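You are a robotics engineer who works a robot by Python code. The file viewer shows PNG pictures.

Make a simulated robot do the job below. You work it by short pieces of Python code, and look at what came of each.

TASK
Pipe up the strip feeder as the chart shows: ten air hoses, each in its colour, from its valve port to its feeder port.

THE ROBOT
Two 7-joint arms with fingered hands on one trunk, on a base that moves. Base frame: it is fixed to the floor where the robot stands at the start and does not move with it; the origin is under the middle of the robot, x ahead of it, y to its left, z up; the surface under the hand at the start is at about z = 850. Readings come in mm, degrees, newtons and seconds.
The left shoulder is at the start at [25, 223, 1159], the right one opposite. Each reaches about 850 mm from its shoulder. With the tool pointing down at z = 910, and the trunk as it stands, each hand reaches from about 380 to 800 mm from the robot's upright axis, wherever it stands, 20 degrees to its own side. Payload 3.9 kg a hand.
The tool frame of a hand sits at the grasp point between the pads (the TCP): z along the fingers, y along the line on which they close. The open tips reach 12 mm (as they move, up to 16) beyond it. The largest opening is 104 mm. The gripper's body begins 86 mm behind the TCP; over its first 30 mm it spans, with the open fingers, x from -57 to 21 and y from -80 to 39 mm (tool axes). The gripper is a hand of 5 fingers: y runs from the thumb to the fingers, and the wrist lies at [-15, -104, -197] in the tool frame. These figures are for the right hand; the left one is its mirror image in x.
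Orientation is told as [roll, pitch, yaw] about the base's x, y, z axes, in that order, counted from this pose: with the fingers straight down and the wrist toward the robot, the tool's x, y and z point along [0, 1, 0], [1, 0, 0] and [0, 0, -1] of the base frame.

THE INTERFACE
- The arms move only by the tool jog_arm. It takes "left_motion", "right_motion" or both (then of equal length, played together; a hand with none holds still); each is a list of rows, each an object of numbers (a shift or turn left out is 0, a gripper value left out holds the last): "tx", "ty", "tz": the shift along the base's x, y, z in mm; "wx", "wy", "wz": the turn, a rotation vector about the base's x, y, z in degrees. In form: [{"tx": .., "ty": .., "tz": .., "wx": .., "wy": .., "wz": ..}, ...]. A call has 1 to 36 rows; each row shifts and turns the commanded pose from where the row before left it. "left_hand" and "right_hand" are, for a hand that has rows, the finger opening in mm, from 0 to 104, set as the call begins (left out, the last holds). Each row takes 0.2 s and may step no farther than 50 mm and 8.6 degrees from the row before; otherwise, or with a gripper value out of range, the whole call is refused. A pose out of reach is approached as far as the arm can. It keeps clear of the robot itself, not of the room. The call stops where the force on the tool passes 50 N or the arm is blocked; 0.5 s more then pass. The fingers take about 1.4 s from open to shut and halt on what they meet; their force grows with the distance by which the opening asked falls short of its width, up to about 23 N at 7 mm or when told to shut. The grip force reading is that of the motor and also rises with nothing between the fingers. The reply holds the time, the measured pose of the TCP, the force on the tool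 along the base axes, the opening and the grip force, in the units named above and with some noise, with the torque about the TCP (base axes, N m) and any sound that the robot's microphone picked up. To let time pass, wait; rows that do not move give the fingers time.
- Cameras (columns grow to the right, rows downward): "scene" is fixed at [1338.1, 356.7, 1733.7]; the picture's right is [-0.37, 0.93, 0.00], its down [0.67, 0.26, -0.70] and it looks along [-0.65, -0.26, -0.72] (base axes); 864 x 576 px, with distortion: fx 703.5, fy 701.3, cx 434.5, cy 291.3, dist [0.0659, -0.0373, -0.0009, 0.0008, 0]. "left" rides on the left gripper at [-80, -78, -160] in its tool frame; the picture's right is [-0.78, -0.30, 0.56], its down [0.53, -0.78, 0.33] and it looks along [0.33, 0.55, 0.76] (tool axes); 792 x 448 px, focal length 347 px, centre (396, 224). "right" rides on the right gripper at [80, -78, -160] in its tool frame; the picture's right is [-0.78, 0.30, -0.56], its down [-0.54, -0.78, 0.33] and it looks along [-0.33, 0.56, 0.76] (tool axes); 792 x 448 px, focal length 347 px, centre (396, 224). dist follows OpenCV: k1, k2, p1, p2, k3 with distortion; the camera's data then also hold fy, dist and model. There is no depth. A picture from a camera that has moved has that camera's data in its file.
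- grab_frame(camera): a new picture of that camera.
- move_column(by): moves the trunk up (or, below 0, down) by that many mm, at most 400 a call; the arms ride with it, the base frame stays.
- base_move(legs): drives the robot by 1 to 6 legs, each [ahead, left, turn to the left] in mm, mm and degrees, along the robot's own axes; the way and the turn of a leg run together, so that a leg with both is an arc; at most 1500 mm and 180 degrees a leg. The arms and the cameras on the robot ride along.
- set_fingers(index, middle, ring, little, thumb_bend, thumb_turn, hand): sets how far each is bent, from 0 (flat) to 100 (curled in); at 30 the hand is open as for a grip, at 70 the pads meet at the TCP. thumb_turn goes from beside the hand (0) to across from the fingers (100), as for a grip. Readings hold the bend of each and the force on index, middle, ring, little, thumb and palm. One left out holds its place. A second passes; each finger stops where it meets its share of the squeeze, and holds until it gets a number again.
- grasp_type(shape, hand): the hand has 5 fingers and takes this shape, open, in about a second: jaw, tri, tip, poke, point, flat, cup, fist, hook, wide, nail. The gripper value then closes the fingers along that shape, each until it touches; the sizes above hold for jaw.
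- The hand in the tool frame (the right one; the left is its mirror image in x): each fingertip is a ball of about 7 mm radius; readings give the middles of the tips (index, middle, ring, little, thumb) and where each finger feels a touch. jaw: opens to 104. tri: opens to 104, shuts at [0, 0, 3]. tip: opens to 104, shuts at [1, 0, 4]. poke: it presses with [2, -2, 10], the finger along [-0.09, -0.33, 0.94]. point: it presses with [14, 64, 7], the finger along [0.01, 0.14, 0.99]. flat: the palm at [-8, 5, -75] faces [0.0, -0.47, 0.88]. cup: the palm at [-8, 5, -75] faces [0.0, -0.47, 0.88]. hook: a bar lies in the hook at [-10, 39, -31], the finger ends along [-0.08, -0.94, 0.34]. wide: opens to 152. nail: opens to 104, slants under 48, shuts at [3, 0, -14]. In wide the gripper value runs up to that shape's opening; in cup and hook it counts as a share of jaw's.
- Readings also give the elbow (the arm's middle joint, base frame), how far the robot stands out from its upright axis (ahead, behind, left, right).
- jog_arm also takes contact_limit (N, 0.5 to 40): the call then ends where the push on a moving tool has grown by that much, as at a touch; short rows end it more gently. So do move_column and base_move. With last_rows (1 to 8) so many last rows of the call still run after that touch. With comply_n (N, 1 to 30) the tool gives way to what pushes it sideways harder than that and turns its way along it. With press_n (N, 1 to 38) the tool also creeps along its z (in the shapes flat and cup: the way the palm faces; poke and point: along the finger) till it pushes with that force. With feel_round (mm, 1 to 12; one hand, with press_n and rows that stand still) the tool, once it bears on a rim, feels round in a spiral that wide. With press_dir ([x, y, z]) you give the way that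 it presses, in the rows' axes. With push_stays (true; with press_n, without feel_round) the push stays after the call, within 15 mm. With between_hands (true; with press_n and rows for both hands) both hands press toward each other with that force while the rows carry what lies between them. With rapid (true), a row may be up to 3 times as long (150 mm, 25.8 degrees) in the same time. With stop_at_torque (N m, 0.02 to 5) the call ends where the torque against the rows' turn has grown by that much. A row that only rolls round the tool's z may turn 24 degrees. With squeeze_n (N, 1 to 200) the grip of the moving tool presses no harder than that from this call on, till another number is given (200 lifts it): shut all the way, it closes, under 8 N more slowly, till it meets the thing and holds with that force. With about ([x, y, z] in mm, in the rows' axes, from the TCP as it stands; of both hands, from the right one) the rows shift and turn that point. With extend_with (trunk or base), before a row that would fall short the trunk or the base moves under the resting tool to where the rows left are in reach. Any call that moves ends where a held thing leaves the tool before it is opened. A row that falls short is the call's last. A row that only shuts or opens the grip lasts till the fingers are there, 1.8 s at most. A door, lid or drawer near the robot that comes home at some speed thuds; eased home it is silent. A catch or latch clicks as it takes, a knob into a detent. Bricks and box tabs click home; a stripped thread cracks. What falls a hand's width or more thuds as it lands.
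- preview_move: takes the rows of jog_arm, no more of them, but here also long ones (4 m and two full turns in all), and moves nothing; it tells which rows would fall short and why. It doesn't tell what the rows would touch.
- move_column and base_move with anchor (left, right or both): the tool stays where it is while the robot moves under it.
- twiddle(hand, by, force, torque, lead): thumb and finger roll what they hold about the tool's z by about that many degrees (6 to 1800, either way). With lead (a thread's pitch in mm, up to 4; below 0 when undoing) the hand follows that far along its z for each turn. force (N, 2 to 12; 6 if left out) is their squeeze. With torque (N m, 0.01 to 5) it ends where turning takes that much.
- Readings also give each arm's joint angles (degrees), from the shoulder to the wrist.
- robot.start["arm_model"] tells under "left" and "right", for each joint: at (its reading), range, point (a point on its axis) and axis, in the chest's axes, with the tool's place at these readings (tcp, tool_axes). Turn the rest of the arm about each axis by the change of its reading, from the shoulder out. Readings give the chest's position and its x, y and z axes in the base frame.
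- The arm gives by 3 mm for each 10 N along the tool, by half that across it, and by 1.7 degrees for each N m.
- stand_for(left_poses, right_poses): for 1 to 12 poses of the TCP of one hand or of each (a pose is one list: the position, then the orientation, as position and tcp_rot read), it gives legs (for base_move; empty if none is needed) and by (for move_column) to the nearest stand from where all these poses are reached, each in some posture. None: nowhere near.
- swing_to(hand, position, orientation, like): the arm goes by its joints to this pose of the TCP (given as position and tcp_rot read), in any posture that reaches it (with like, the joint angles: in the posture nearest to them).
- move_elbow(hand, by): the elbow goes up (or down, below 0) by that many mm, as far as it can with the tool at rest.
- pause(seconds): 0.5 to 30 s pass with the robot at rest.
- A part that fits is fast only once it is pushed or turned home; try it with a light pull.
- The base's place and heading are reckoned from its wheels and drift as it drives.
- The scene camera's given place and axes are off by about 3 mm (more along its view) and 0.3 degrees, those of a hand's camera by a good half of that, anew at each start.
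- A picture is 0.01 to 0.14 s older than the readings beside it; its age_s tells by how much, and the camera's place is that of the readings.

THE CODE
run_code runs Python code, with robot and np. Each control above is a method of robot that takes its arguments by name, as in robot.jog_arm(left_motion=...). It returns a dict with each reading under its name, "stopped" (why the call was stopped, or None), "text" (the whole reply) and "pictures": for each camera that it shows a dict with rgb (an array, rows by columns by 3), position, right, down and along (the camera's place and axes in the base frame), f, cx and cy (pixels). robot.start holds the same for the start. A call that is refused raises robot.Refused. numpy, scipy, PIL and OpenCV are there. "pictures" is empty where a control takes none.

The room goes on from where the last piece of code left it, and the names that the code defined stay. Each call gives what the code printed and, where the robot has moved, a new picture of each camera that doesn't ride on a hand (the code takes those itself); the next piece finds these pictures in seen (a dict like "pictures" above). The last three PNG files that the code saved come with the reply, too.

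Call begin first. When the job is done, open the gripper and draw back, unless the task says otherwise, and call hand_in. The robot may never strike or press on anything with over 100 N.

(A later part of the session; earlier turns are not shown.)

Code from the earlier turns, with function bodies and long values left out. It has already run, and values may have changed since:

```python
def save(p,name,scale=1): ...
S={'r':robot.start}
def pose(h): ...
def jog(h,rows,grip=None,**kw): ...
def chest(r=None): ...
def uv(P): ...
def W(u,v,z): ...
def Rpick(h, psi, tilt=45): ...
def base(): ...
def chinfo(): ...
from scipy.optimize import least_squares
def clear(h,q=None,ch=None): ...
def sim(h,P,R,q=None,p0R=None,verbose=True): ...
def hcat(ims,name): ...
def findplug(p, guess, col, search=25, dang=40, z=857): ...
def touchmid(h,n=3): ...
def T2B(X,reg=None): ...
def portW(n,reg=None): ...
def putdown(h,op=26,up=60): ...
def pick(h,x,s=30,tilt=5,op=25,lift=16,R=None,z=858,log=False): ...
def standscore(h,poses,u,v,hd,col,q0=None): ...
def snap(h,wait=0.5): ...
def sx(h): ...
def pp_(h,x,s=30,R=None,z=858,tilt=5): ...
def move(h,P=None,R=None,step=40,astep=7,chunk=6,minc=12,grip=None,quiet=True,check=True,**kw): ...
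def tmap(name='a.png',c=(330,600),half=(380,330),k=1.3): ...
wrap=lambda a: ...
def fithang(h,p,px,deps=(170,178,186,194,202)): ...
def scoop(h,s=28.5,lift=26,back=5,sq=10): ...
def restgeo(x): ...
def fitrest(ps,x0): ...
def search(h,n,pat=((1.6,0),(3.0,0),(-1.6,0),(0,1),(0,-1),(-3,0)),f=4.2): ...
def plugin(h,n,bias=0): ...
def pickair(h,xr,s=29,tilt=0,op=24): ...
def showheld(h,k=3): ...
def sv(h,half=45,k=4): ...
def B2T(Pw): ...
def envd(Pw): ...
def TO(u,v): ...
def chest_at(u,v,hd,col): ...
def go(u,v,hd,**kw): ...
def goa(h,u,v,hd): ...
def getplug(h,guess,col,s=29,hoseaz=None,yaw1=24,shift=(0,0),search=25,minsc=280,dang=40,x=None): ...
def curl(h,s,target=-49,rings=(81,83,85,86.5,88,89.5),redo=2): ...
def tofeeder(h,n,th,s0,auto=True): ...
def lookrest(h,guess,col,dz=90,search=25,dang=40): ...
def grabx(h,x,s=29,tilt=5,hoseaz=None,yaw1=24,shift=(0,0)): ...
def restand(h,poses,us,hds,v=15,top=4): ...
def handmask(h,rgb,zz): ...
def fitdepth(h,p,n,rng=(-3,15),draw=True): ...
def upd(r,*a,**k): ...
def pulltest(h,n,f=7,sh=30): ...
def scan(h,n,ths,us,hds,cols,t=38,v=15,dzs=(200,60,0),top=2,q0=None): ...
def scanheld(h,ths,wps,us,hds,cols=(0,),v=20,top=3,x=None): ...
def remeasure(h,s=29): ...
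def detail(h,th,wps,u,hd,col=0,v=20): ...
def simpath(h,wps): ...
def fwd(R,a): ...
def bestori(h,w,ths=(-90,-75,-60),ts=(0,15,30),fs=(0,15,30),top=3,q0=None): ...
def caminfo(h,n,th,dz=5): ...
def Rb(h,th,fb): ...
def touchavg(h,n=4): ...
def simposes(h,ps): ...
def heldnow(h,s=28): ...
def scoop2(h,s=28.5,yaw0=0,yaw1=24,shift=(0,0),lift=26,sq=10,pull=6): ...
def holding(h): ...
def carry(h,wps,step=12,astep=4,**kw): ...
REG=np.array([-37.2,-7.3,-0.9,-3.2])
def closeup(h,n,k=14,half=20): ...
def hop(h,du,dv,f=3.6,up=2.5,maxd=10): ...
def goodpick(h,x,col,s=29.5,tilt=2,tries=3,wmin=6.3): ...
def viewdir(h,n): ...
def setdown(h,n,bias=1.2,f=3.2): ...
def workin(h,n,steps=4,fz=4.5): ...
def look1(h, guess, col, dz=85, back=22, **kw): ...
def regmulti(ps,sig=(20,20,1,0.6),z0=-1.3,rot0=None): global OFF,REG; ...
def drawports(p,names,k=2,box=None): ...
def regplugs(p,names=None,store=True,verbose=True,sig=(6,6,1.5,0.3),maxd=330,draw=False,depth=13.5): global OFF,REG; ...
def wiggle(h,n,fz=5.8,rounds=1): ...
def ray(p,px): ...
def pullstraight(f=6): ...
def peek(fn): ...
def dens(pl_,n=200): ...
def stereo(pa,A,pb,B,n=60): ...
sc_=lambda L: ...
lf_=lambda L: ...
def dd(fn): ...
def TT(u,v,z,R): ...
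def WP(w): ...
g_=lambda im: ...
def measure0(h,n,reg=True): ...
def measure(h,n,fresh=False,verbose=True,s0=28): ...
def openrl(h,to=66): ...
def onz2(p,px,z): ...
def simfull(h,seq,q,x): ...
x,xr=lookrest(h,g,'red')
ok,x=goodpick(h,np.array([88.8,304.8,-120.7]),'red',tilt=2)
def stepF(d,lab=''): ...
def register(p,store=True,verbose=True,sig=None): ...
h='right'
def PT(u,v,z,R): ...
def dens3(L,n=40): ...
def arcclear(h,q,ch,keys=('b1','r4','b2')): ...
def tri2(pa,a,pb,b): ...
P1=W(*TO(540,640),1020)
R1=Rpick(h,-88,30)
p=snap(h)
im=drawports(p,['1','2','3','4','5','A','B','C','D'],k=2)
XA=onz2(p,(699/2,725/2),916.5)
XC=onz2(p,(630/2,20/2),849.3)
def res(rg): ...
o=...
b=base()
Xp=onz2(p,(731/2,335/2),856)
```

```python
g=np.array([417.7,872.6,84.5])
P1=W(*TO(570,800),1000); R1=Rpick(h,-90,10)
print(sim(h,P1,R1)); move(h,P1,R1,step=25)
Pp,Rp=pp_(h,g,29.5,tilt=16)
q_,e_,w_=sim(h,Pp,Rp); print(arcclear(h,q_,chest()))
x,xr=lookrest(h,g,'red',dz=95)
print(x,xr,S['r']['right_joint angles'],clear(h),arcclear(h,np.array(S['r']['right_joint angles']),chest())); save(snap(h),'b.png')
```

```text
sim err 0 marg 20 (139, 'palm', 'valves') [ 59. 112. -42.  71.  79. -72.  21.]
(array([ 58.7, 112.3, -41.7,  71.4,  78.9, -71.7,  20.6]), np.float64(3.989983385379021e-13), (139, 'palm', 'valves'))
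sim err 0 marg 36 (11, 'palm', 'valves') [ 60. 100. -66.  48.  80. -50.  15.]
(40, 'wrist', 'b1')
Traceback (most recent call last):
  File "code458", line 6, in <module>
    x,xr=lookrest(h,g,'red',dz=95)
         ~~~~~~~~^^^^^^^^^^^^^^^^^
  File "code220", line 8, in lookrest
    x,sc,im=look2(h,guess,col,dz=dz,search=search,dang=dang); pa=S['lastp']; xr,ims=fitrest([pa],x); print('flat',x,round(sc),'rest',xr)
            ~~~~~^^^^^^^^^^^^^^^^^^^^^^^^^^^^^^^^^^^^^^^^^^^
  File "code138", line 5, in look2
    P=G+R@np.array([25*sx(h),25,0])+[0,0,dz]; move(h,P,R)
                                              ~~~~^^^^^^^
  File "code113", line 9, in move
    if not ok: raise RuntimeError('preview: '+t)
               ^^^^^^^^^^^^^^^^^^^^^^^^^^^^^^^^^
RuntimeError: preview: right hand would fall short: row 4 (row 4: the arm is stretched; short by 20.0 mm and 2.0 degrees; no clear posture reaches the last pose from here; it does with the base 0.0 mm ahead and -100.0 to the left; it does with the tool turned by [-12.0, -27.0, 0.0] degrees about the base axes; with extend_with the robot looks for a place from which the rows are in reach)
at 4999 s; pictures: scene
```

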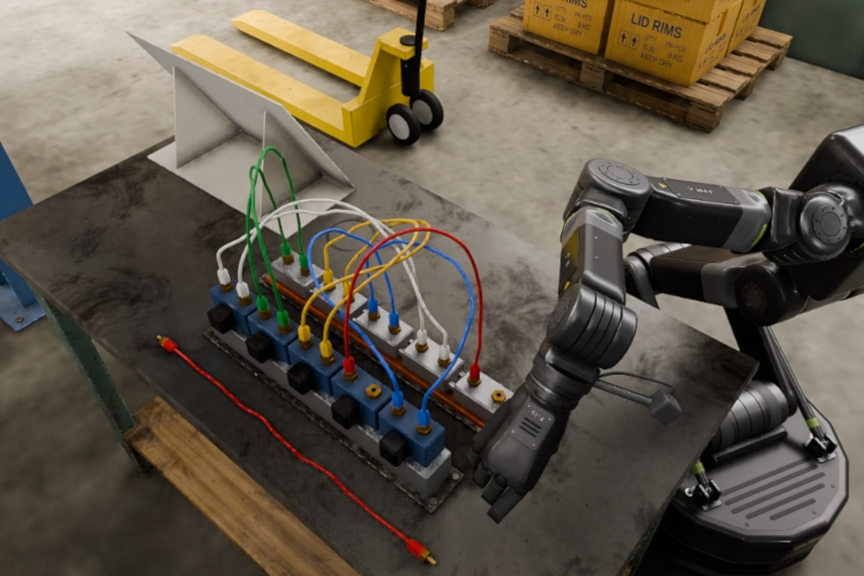

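```python
Pp,Rp=pp_(h,g,29.5,tilt=22)
q_,e_,w_=sim(h,Pp,Rp); print(arcclear(h,q_,chest()))
P1=Pp+W(35,12,70)-W(0,0,0)
print(sim(h,P1,Rp)); move(h,P1,Rp,step=20)
p=snap(h); x,sc,im=findplug(p,g,'red',search=20,dang=25); xr,ims=fitrest([p],x); print(x,sc,xr)
hcat([im]+ims,'a.png'); save(p,'b.png')
```

```text
sim err 0 marg 36 (20, 'palm', 'valves') [ 56.  99. -62.  50.  73. -51.  19.]
(55, 'fore', 'b1')
sim err 0 marg 40 (69, 'palm', 'valves') [ 45.  95. -29.  47.  59. -66.  13.]
(array([ 44.8,  95.1, -28.8,  47.4,  59.3, -66.4,  13.3]), np.float64(1.2953628654289216e-11), (69, 'palm', 'valves'))
[(222, [421.0, 871.0, 82.0, 0.0, 5.0]), (222, [421.0, 871.0, 83.0, 0.0, 5.0]), (222, [421.0, 871.0, 82.0, 0.0, 5.0])]
[415.5 868.4  85.6] 428.4820220390204 [420.6 870.6  82.4   0.    5.2]
at 5005 s; pictures: scene, a.png, b.png
```

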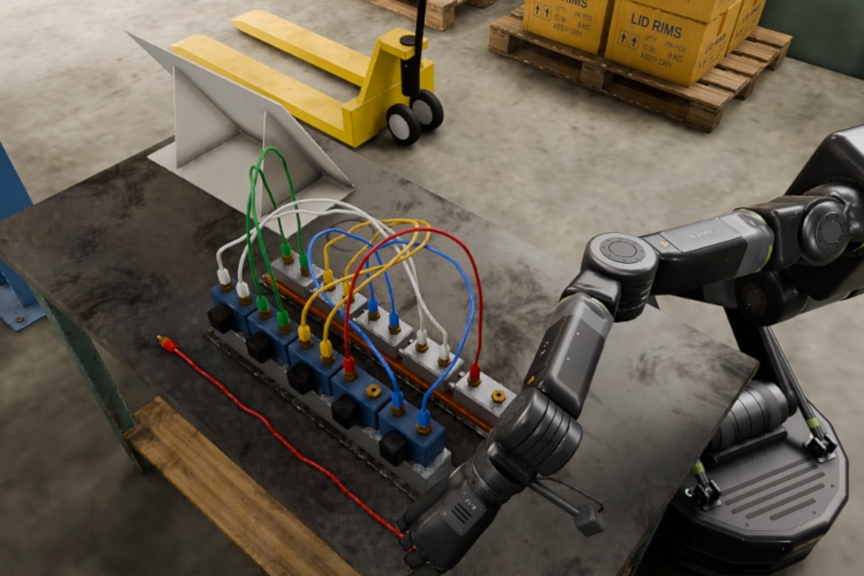

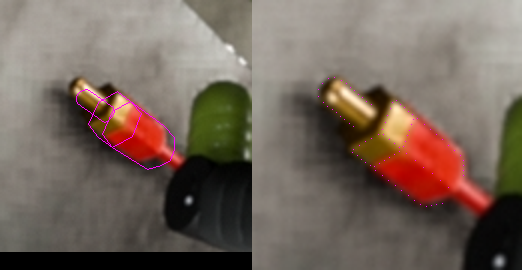

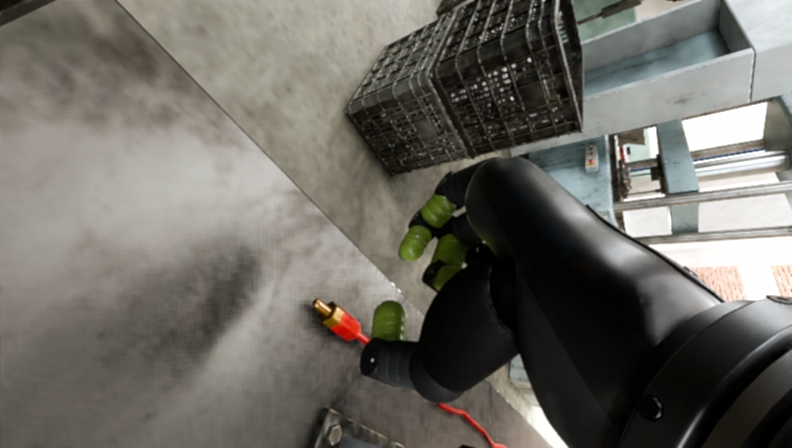

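```python
ok=pick(h,xr[:3],28,tilt=20,lift=10); print(ok,S['r']['right_gripper_width'],touchmid(h,2)[0],S['r']['right_joint angles'])
save(snap(h),'b.png')
```

```text
idx [  2.9  10.  -13.9] mid [ -7.3  -1.9 -59. ] thumb [  2.7 -13.8 -13.9] touch [[2.4, 6.4, -11.2], None, None, None, [2.2, -9.8, -11.2]] ff [8.7, 0.1, 0.0, 0.0, 8.7, 0.0] w 8.5 F [-0.1, 0.2, 0.2] pos [385.8 864.5 855.6]
True 8.5 [  1.9  -1.8 -11.4] [46.1, 101.7, -56.5, 51.1, 77.9, -50.9, 22.0]
at 5020 s; pictures: scene, b.png
```

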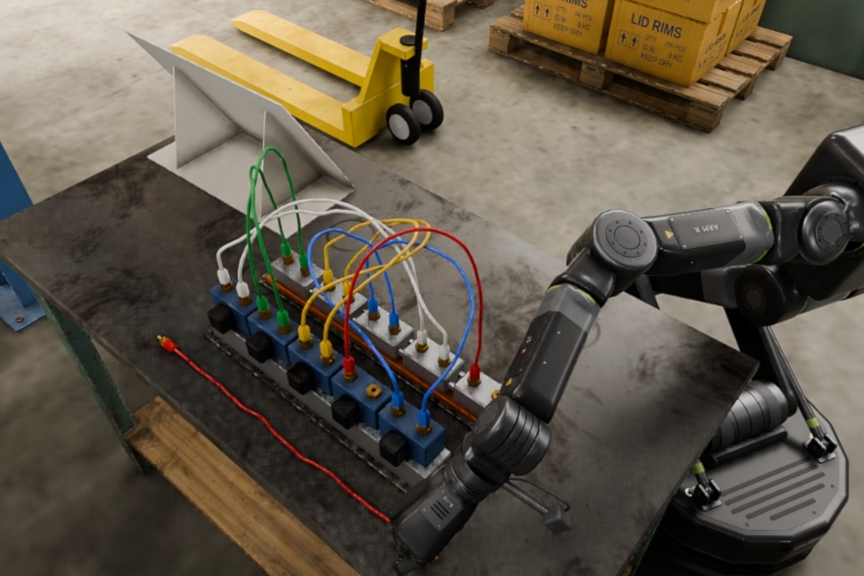

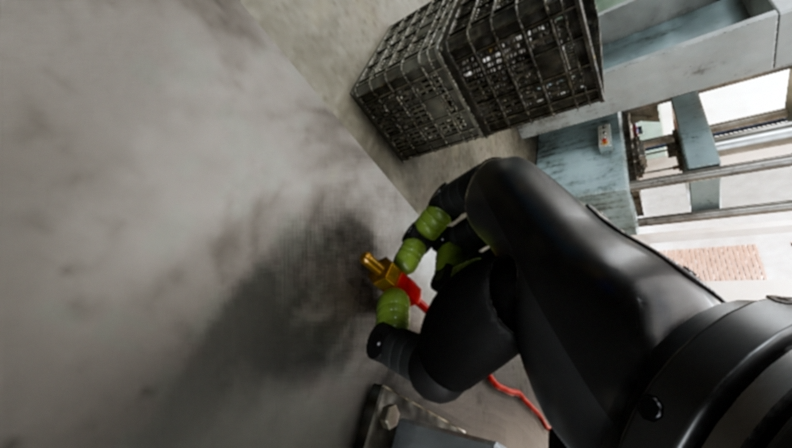

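```python
def dragto(h,pts,tilt=20,z=870,lim=3.5,step=20):
    for u,v,psi in pts:
        R=Rpick(h,psi+REG[3]-180,tilt); P=W(*TO(u,v),z)-R@np.array([2*sx(h),0,-12.])
        q_,e_,w_=sim(h,P,R,verbose=False)
        if e_>3 or w_[0]<8: print('sim',e_,w_); return False
        r=move(h,P,R,step=step,astep=5,contact_limit=lim,minc=8); r=S['r']
        print((u,v,psi),r['stopped'],r[h+'_force'],r[h+'_finger forces'][0],r[h+'_finger forces'][4],np.round(r[h+'_joint angles']).tolist())
        if r['stopped'] or r[h+'_finger forces'][4]<3: return False
    return True
ok=dragto(h,[(600,874,91),(690,865,99),(725,820,118),(730,740,138)])
print(ok); save(snap(h),'b.png')
```

```text
(600, 874, 91) None [-0.7, -0.5, -0.9] 8.7 8.8 [50.0, 89.0, -35.0, 54.0, 53.0, -67.0, 26.0]
(690, 865, 99) None [-0.4, -0.1, -0.2] 8.6 8.7 [56.0, 81.0, -32.0, 58.0, 44.0, -73.0, 23.0]
(725, 820, 118) None [-1.2, 0.1, -0.3] 9.4 9.8 [45.0, 94.0, -38.0, 77.0, 62.0, -59.0, 22.0]
(730, 740, 138) None [-0.4, -0.1, 0.3] 8.9 9.2 [46.0, 112.0, -54.0, 98.0, 75.0, -39.0, 17.0]
True
at 5040 s; pictures: scene, b.png
```

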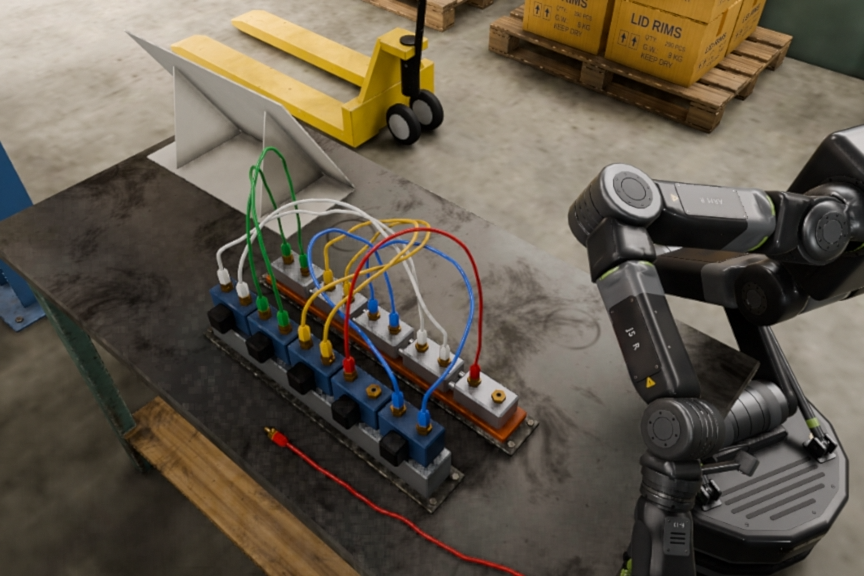

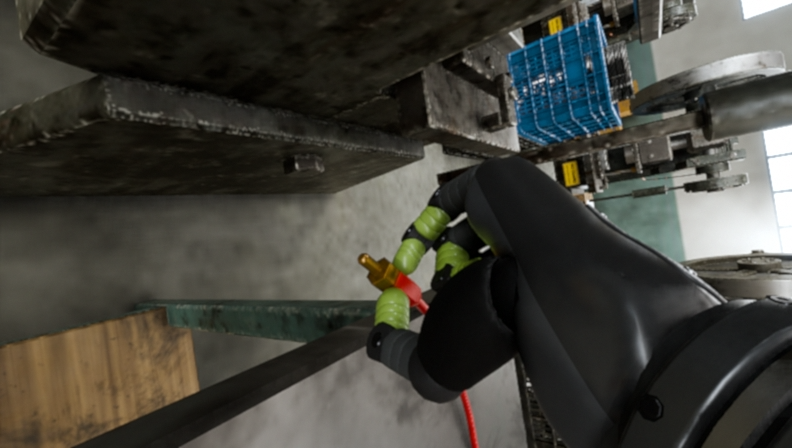

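```python
ok=dragto(h,[(722,640,155)])
if ok:
    goa(h,660,-170,50); print(S['r']['right_joint angles'],S['r']['right_finger forces'],B2T(pose(h)[0]))
    ok=dragto(h,[(705,540,165)])
print(ok); tmap(c=(430,640),half=(330,330),k=1.4)
```

```text
(722, 640, 155) None [-0.1, -0.3, -0.4] 9.6 10.1 [51.0, 126.0, -65.0, 117.0, 83.0, -25.0, 4.0]
base u,v [ 688.4 -146.7] head 25.0
[61.5, 72.3, -35.8, 76.7, 70.1, -62.2, -23.8] [8.8, 0.0, 0.0, 0.0, 8.8, 0.0] [727.7 644.3 860.6]
(705, 540, 165) None [-0.5, 0.2, -0.4] 9.8 9.8 [47.0, 95.0, -39.0, 103.0, 85.0, -46.0, -18.0]
True
at 5059 s; pictures: scene, a.png
```

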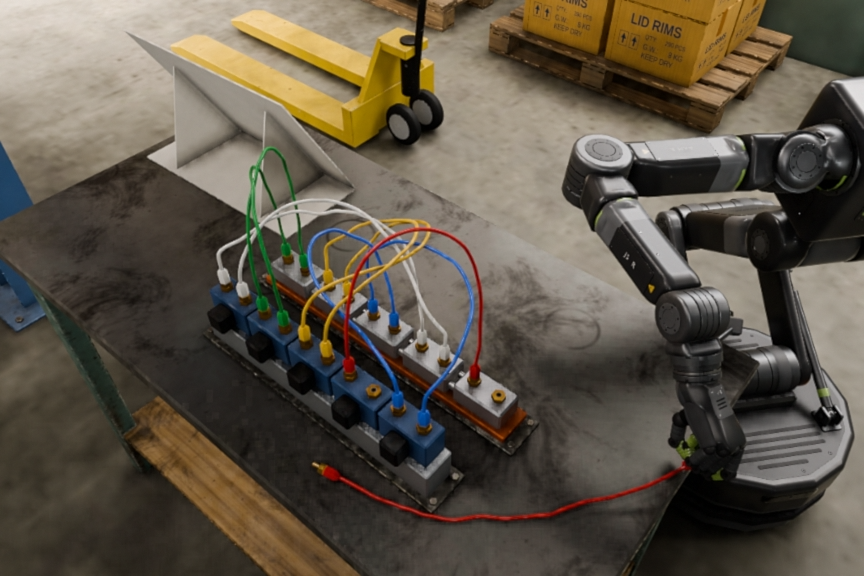

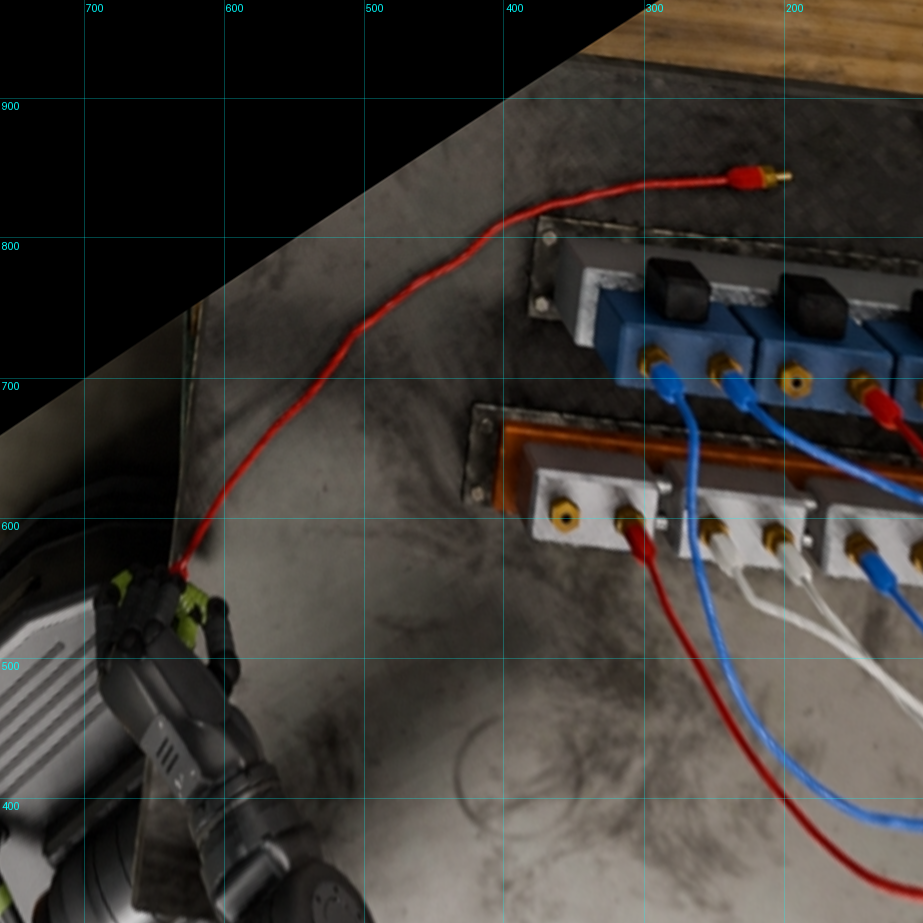

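```python
qh=np.array([20,115,-65,60,95,-88,60.])
for (u0,v0) in ((590,780),(600,700)):
  for psi in (-50,-35,-20,-5):
    R=Rpick('left',psi+REG[3]+180,2); P=W(*TO(u0,v0),846)
    R2_=Rpick('left',psi+REG[3]+180-24,0)
    out=[]
    for u_ in (200,300,400,500):
        for hd in (-50,-65,-80,-95):
            for col in (0,-100):
                s,qs=standscore('left',[(P+np.array([0,0,110]),R),(P,R),(P+np.array([0,0,30]),R2_)],u_,15,hd,col,qh)
                out.append((round(float(s)),u_,hd,col,qs[1].tolist()))
    out.sort(key=lambda o:-o[0]); o=out[0]
    print((u0,v0),psi,o,arcclear('left',np.array(o[4]),chest_at(o[1],15,o[2],o[3])))
```

```text
(590, 780) -50 (35, 200, -50, 0, [30.0, 102.0, -72.0, 67.0, 75.0, -40.0, 79.0]) (21, 'cam', 'b1')
(590, 780) -35 (35, 200, -50, 0, [23.0, 98.0, -61.0, 64.0, 74.0, -52.0, 90.0]) (22, 'cam', 'b1')
(590, 780) -20 (26, 200, -50, -100, [29.0, 109.0, -54.0, 66.0, 82.0, -68.0, 92.0]) (7, 'wrist', 'b1')
(590, 780) -5 (21, 300, -50, -100, [-7.0, 112.0, -21.0, 67.0, 91.0, -80.0, 113.0]) (-3, 'wrist', 'b1')
(600, 700) -50 (33, 400, -50, 0, [18.0, 101.0, -48.0, 102.0, 55.0, -67.0, 113.0]) (62, 'cam', 'r4')
(600, 700) -35 (33, 400, -50, 0, [1.0, 98.0, -28.0, 97.0, 60.0, -78.0, 121.0]) (49, 'cam', 'b1')
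(600, 700) -20 (31, 300, -50, 0, [14.0, 104.0, -51.0, 89.0, 70.0, -70.0, 124.0]) (48, 'wrist', 'b1')
(600, 700) -5 (31, 200, -50, 0, [17.0, 104.0, -62.0, 75.0, 82.0, -66.0, 120.0]) (28, 'wrist', 'b1')
at 5059 s; pictures: none, as the robot has not moved
```

```python
def DP(u,v,psi,tilt=20,z=870):
    R=Rpick(h,psi+REG[3]-180,tilt); return (W(*TO(u,v),z)-R@np.array([2*sx(h),0,-12.]),R)
swing=[(720,170,165),(700,50,170),(575,40,182),(392,70,200),(231,162,218),(137,263,232),(60,345,242)]
q0=np.array(S['r']['right_joint angles'])
out=[]
for u_ in (150,250,350,450):
    for v_ in (-350,-430,-510):
        for hd in (35,50,65):
            s,qs=standscore(h,[DP(*w) for w in swing],u_,v_,hd,-100,q0); out.append((round(float(s)),u_,v_,hd,qs[1].tolist(),qs[-1].tolist()))
out.sort(key=lambda o:-o[0])
for o in out[:6]: print(o)
out=[]
for u_ in (150,250,350):
    for v_ in (-250,-350,-430):
        for hd in (35,50,65):
            s,qs=standscore(h,[DP(*w) for w in swing[3:]],u_,v_,hd,-100,q0); out.append((round(float(s)),u_,v_,hd,qs[0].tolist(),qs[-1].tolist()))
out.sort(key=lambda o:-o[0])
for o in out[:6]: print(o)
```

```text
(3, 150, -350, 65, [88.0, 23.0, -71.0, 80.0, 40.0, -82.0, 31.0], [103.0, 111.0, -91.0, 64.0, 128.0, -103.0, -135.0])
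(0, 250, -350, 50, [92.0, 17.0, -80.0, 91.0, 45.0, -81.0, 35.0], [88.0, 93.0, -80.0, 52.0, 129.0, -108.0, -144.0])
(-2, 250, -350, 35, [94.0, -3.0, -82.0, 73.0, 47.0, -73.0, 27.0], [89.0, 67.0, -68.0, 42.0, 117.0, -112.0, -141.0])
(-6, 150, -350, 50, [91.0, -1.0, -74.0, 59.0, 42.0, -73.0, 23.0], [78.0, 88.0, -67.0, 62.0, 129.0, -100.0, -131.0])
(-79, 150, -430, 65, [83.0, 26.0, -61.0, 73.0, 38.0, -77.0, 17.0], [93.0, 82.0, -71.0, 8.0, 108.0, -115.0, -159.0])
(-85, 250, -430, 65, [84.0, 45.0, -68.0, 99.0, 45.0, -81.0, 29.0], [142.0, 90.0, -125.0, 7.0, 109.0, -115.0, -169.0])
(11, 150, -350, 50, [68.0, 57.0, -53.0, 130.0, 62.0, -72.0, 0.0], [73.0, 88.0, -62.0, 62.0, 129.0, -100.0, -131.0])
(10, 150, -250, 35, [83.0, 29.0, -74.0, 129.0, 54.0, -76.0, 15.0], [66.0, 77.0, -49.0, 86.0, 124.0, -94.0, -114.0])
(5, 150, -350, 35, [77.0, 36.0, -63.0, 118.0, 62.0, -72.0, -7.0], [86.0, 61.0, -64.0, 50.0, 117.0, -106.0, -129.0])
(3, 150, -350, 65, [47.0, 85.0, -36.0, 141.0, 64.0, -60.0, 8.0], [103.0, 111.0, -91.0, 64.0, 128.0, -103.0, -135.0])
(1, 150, -250, 50, [80.0, 46.0, -69.0, 141.0, 52.0, -80.0, 24.0], [95.0, 105.0, -87.0, 93.0, 132.0, -88.0, -122.0])
(0, 250, -350, 50, [49.0, 80.0, -36.0, 144.0, 70.0, -61.0, -3.0], [88.0, 93.0, -80.0, 52.0, 129.0, -108.0, -144.0])
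at 5059 s; pictures: none, as the robot has not moved
```

```python
swing=[DP(575,50,182,15),DP(392,70,198,12),DP(231,162,210,10),DP(137,263,218,10),DP(80,338,222,10)]
out=[]
for col in (0,-100):
  for u_ in (100,180,260):
    for v_ in (-250,-320,-390):
        for hd in (30,45,60):
            s,qs=standscore(h,swing,u_,v_,hd,col,q0); out.append((round(float(s)),u_,v_,hd,col,qs[0].tolist(),qs[-1].tolist()))
out.sort(key=lambda o:-o[0])
for o in out[:6]: print(o)
first=[DP(730,440,158),DP(770,320,155),DP(790,200,158),DP(740,90,168),DP(575,50,182,15)]
out=[]
for col in (0,-100):
  for u_ in (400,500,600):
    for v_ in (-300,-380,-460):
        for hd in (30,45,60):
            s,qs=standscore(h,first,u_,v_,hd,col,q0); out.append((round(float(s)),u_,v_,hd,col,qs[0].tolist(),qs[-1].tolist()))
out.sort(key=lambda o:-o[0])
for o in out[:6]: print(o)
```

```text
(26, 100, -320, 45, 0, [68.0, 3.0, -69.0, 68.0, 39.0, -63.0, 10.0], [45.0, 67.0, -38.0, 67.0, 110.0, -84.0, -101.0])
(26, 100, -390, 60, 0, [61.0, 26.0, -57.0, 78.0, 39.0, -65.0, 7.0], [30.0, 82.0, -36.0, 51.0, 128.0, -84.0, -117.0])
(24, 100, -320, 60, 0, [61.0, 23.0, -62.0, 85.0, 34.0, -70.0, 17.0], [72.0, 97.0, -92.0, 77.0, 139.0, -67.0, -113.0])
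(24, 100, -320, 45, -100, [87.0, 7.0, -71.0, 81.0, 48.0, -74.0, 18.0], [66.0, 79.0, -48.0, 78.0, 119.0, -88.0, -92.0])
(23, 180, -320, 45, 0, [62.0, 16.0, -68.0, 91.0, 36.0, -70.0, 15.0], [33.0, 76.0, -32.0, 66.0, 117.0, -86.0, -110.0])
(23, 100, -390, 60, -100, [80.0, 32.0, -61.0, 91.0, 49.0, -77.0, 14.0], [85.0, 94.0, -76.0, 61.0, 130.0, -91.0, -108.0])
(3, 600, -380, 45, 0, [64.0, 41.0, -41.0, 43.0, 59.0, -51.0, -39.0], [28.0, 105.0, -62.0, 141.0, 35.0, -23.0, 22.0])
(1, 600, -380, 30, -100, [87.0, 22.0, -45.0, 36.0, 56.0, -61.0, -41.0], [78.0, 87.0, -67.0, 143.0, 80.0, -53.0, -8.0])
(-6, 500, -300, 30, 0, [77.0, 5.0, -51.0, 19.0, 52.0, -45.0, -36.0], [55.0, 55.0, -75.0, 139.0, 38.0, -64.0, 18.0])
(-7, 400, -300, 45, 0, [77.0, 12.0, -47.0, 18.0, 45.0, -45.0, -27.0], [56.0, 52.0, -75.0, 136.0, 32.0, -71.0, 31.0])
(-7, 500, -460, 60, -100, [90.0, 45.0, -35.0, 18.0, 55.0, -58.0, -52.0], [66.0, 121.0, -68.0, 139.0, 86.0, -34.0, -10.0])
(-16, 600, -460, 60, -100, [73.0, 64.0, -33.0, 42.0, 68.0, -62.0, -47.0], [31.0, 147.0, -74.0, 138.0, 35.0, 18.0, 34.0])
at 5059 s; pictures: none, as the robot has not moved
```

```python
ok=dragto(h,[(735,450,156)])
if ok:
    go(700,-390,50,contact_limit=5)
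    print(S['r']['stopped'],S['r']['right_finger forces'],B2T(pose(h)[0]))
tmap(c=(480,520),half=(330,380),k=1.25)
```

```text
(735, 450, 156) None [-0.4, -1.1, 0.0] 9.7 9.6 [47.0, 95.0, -37.0, 124.0, 63.0, -56.0, 18.0]
drive clearance (8, 'right', 'tcp', 'table') (11, 'right', 'tcp', 'table')
Traceback (most recent call last):
  File "code466", line 3, in <module>
    go(700,-390,50,contact_limit=5)
    ~~^^^^^^^^^^^^^^^^^^^^^^^^^^^^^
  File "code216", line 9, in go
    def go(u,v,hd,**kw): uo,vo=TO(u,v); return _go(uo,vo,hd+REG[3],**kw)
                                               ~~~^^^^^^^^^^^^^^^^^^^^^^
  File "code110", line 14, in go
    if max(w1[0],w2[0])<minc: raise RuntimeError('drive unsafe')
                              ^^^^^^^^^^^^^^^^^^^^^^^^^^^^^^^^^^
RuntimeError: drive unsafe
at 5065 s; pictures: scene
```

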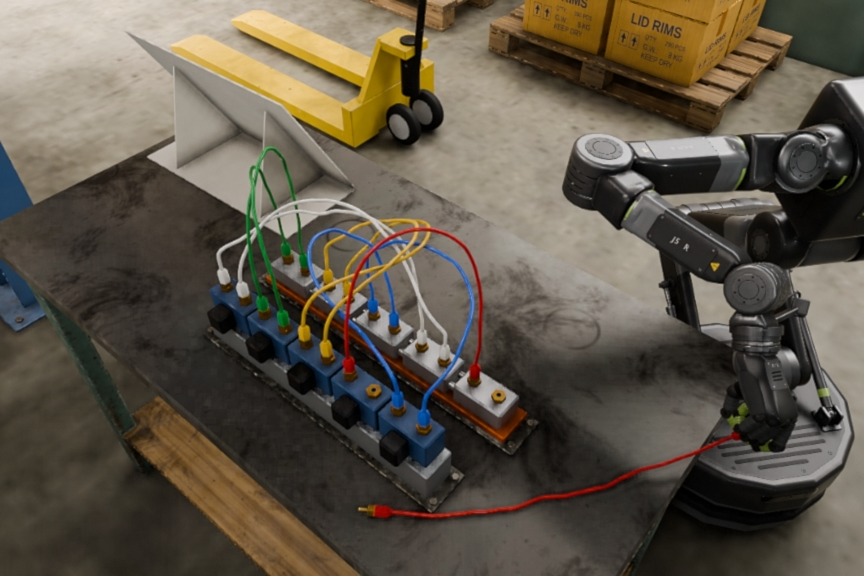

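```python
ok=dragto(h,[(745,430,156)],z=890)
if ok:
    go(700,-330,50,minc=15,contact_limit=5)
    print(S['r']['stopped'],S['r']['right_finger forces'],B2T(pose(h)[0]))
tmap(c=(480,520),half=(330,380),k=1.25)
```

```text
(745, 430, 156) None [0.0, -0.5, -0.3] 10.0 8.9 [49.0, 92.0, -34.0, 127.0, 64.0, -64.0, 20.0]
drive clearance (26, 'right', 'tcp', 'table') (28, 'right', 'tcp', 'table')
base u,v [ 740.3 -301.2] head 25.1
None [10.4, 0.0, 0.1, 0.0, 10.2, 0.0] [776.  274.2 879.7]
at 5073 s; pictures: scene, a.png
```

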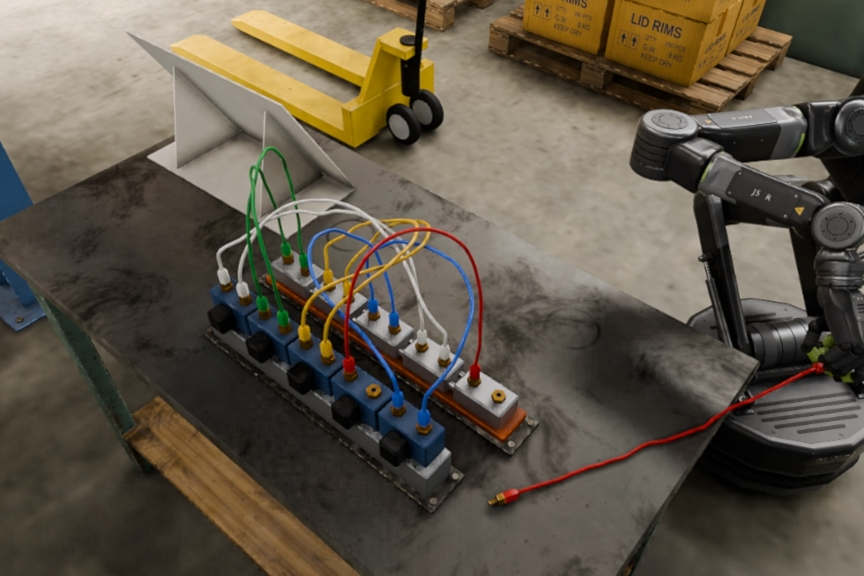

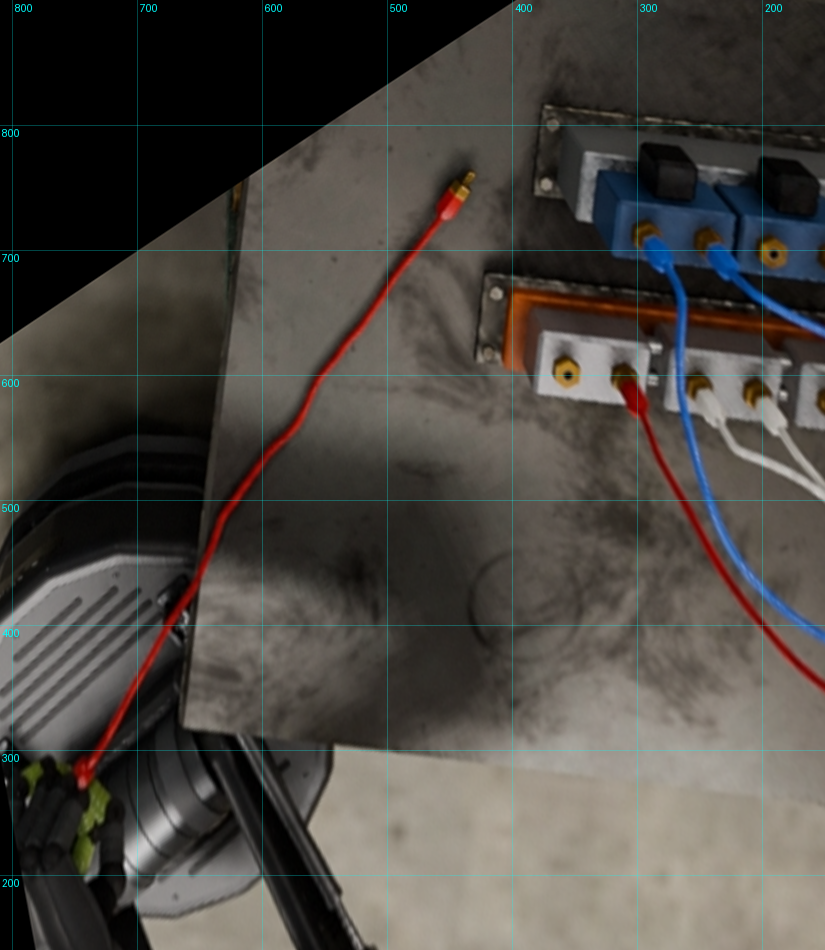

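```python
ok=dragto(h,[(770,262,163)],z=895)
if ok:
    go(650,-490,50,minc=15,contact_limit=5)
    print(S['r']['stopped'],S['r']['right_finger forces'],B2T(pose(h)[0]))
tmap(c=(480,420),half=(330,380),k=1.25)
```

```text
(770, 262, 163) None [-0.2, 0.5, -1.5] 10.0 9.7 [49.0, 99.0, -36.0, 128.0, 71.0, -55.0, 12.0]
drive clearance (48, 'right', 'tcp', 'table') (51, 'right', 'tcp', 'table')
base u,v [ 706.5 -457.5] head 24.8
None [9.5, 0.0, 0.0, 0.0, 10.0, 0.0] [718.5 107.6 884.9]
at 5081 s; pictures: scene, a.png
```

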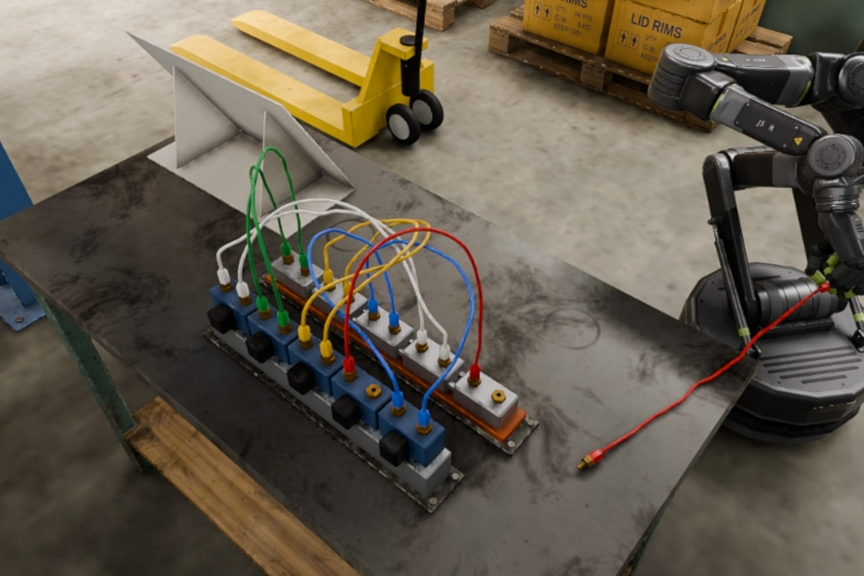

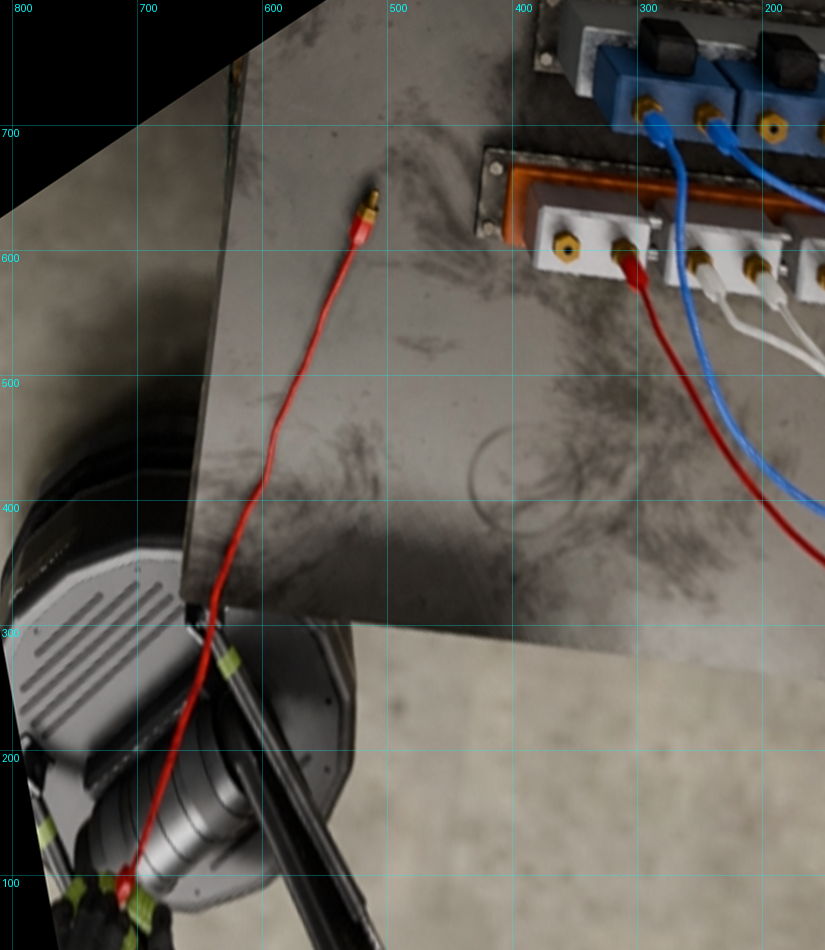

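```python
ok=dragto(h,[(700,100,177)],z=895,tilt=17)
if ok:
    go(500,-510,50,minc=15,contact_limit=5)
    print(S['r']['stopped'],S['r']['right_finger forces'],B2T(pose(h)[0]))
    goa(h,170,-390,52); print(S['r']['stopped'],S['r']['right_joint angles'],S['r']['right_finger forces'],B2T(pose(h)[0]))
    r=upd(robot.move_column(by=100,anchor='right')); print(r['stopped'],chinfo(),B2T(pose(h)[0]))
    ok=dragto(h,[(470,82,192)],z=895,tilt=14)
tmap(c=(400,380),half=(380,340),k=1.25)
```

```text
(700, 100, 177) None [0.3, 0.2, -0.4] 9.6 10.0 [51.0, 107.0, -42.0, 124.0, 94.0, -42.0, -18.0]
drive clearance (158, 'right', 'tcp', 'table') (158, 'right', 'tcp', 'table')
base u,v [ 566.4 -503.6] head 25.0
None [9.3, 0.0, 0.0, 0.0, 9.6, 0.1] [551.3  73.1 885.5]
base u,v [ 221.7 -426.1] head 26.8
None [75.5, 30.8, -49.3, 103.1, 44.9, -90.0, 12.2] [10.0, 0.0, 0.0, 0.0, 10.2, 0.0] [550.6  77.4 885.4]
chest local [ -11.7   -0.5 1150.9] bow 3.4 [-266.0, 125.0] [631.0, 386.0, 621.0, 451.0]
None (array([ -11.7,   -0.5, 1150.9]), np.float64(3.388259724291578)) [550.4  77.  885.5]
(470, 82, 192) None [0.4, 0.1, -0.3] 10.2 10.2 [55.0, 46.0, -51.0, 105.0, 57.0, -66.0, -8.0]
at 5104 s; pictures: scene, a.png
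```

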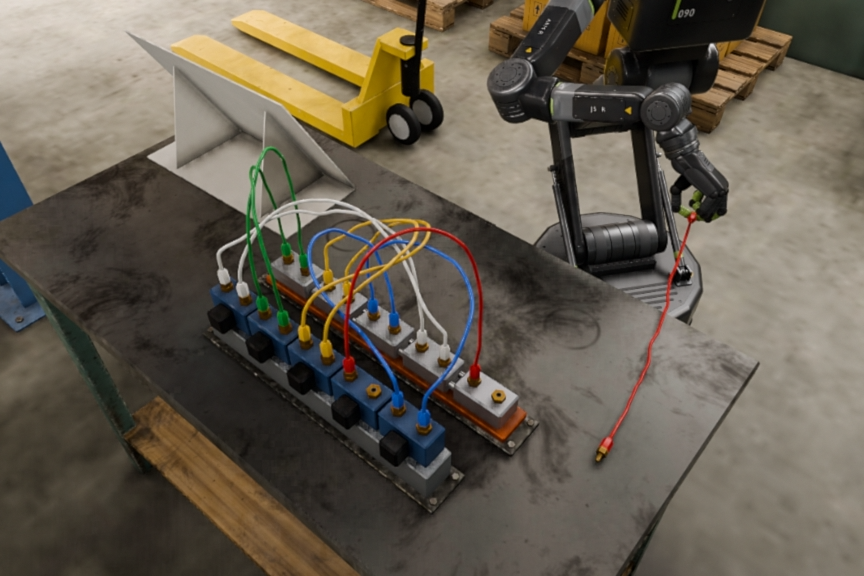

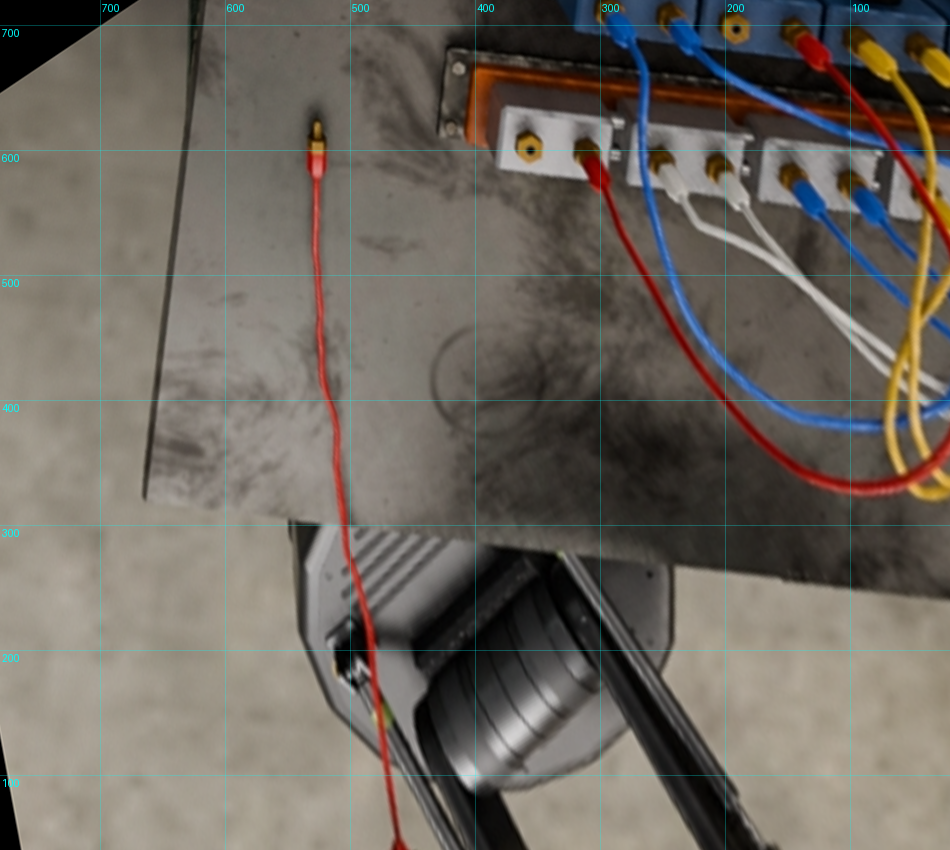

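```python
ok=dragto(h,[(376,109,201)],z=893,tilt=12) and dragto(h,[(271,165,211)],z=890,tilt=10)
if ok:
    goa(h,100,-350,48); print(S['r']['stopped'],S['r']['right_joint angles'],S['r']['right_finger forces'],B2T(pose(h)[0]))
    ok=dragto(h,[(180,244,219),(115,332,224)],z=888,tilt=10)
print(ok,clear(h))
tmap(c=(330,420),half=(400,280),k=1.25); save(snap(h),'b.png')
```

```text
(376, 109, 201) None [0.7, -0.1, 0.2] 9.3 9.6 [47.0, 64.0, -45.0, 110.0, 78.0, -59.0, -27.0]
(271, 165, 211) None [-1.3, 0.0, 0.1] 9.5 9.5 [36.0, 80.0, -39.0, 103.0, 107.0, -56.0, -62.0]
base u,v [ 147.1 -391.6] head 22.5
None [49.1, 60.8, -45.8, 102.4, 89.9, -64.1, -47.2] [9.5, 0.0, 0.1, 0.0, 9.4, 0.0] [272.2 164.8 879. ]
(180, 244, 219) None [-0.3, -1.0, 0.0] 9.4 9.5 [44.0, 69.0, -39.0, 88.0, 107.0, -73.0, -78.0]
(115, 332, 224) None [-0.5, 0.2, -0.3] 9.2 9.4 [53.0, 64.0, -38.0, 61.0, 106.0, -90.0, -100.0]
True (95, 'palm', 'table')
at 5133 s; pictures: scene, a.png, b.png
```

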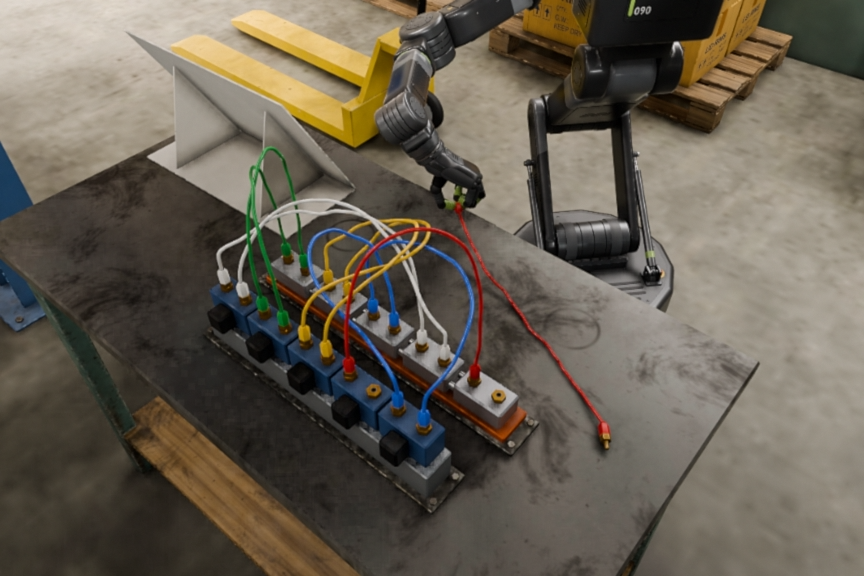

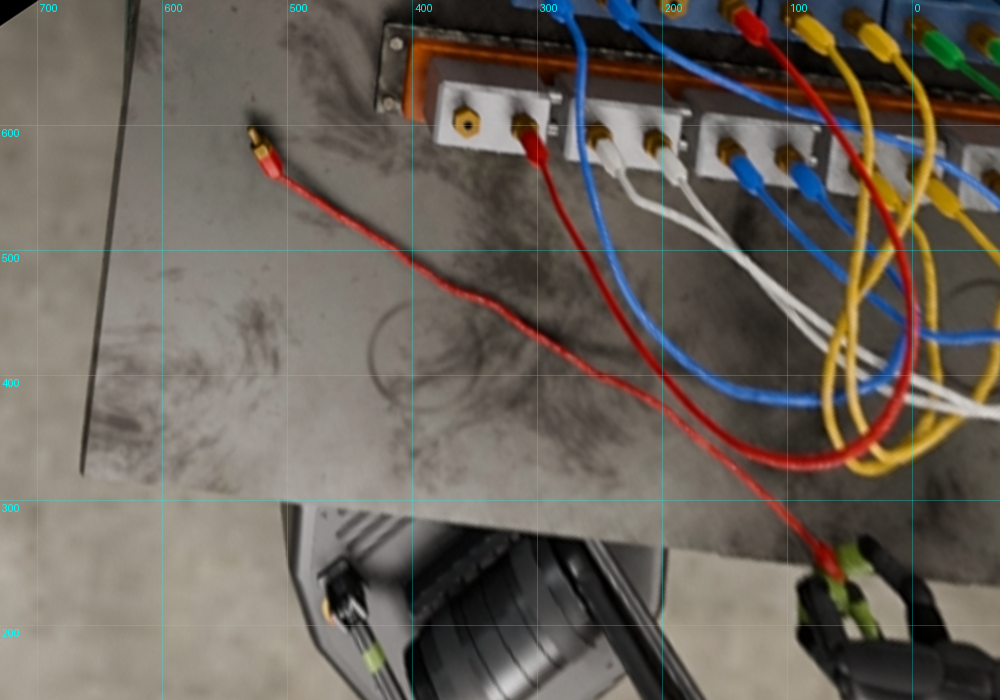

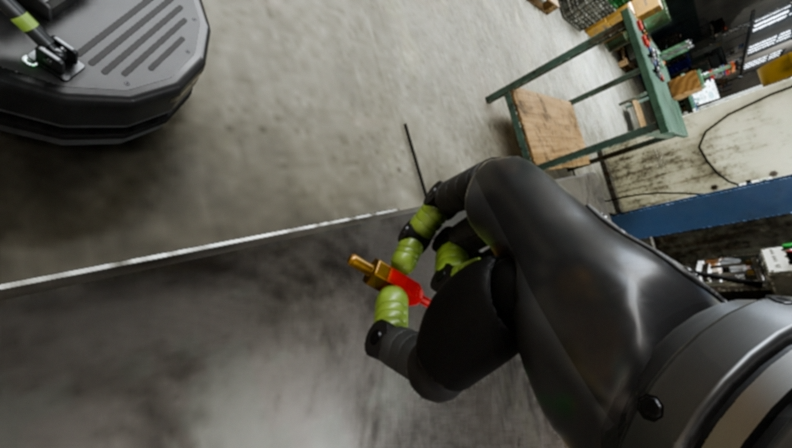

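```python
goa(h,80,-300,46); print(S['r']['right_joint angles'])
ok=dragto(h,[(50,378,228)],z=880,tilt=10); print(ok,clear(h))
if ok:
    putdown(h,op=28,up=70)
    print(S['r']['right_force'])
    save(snap(h),'b.png')
    P,R=pose(h); move(h,P+W(40,-60,120)-W(0,0,0),Rpick(h,0,5))
tmap(c=(330,420),half=(400,280),k=1.25)
```

```text
base u,v [ 116.2 -343.8] head 20.7
[49.0, 65.8, -39.3, 75.0, 108.4, -83.6, -91.1]
(50, 378, 228) None [0.1, 0.4, -0.2] 9.3 9.4 [52.0, 65.0, -38.0, 58.0, 108.0, -94.0, -108.0]
True (26, 'wrist', 'chart')
STOPPED: stopped in row 7 (right hand): the force on the tool changed by as much as was asked; the commanded pose now lies on the row's line, as far along as the tool got
[-0.7, -0.1, 0.5]
at 5150 s; pictures: scene, b.png, a.png
```

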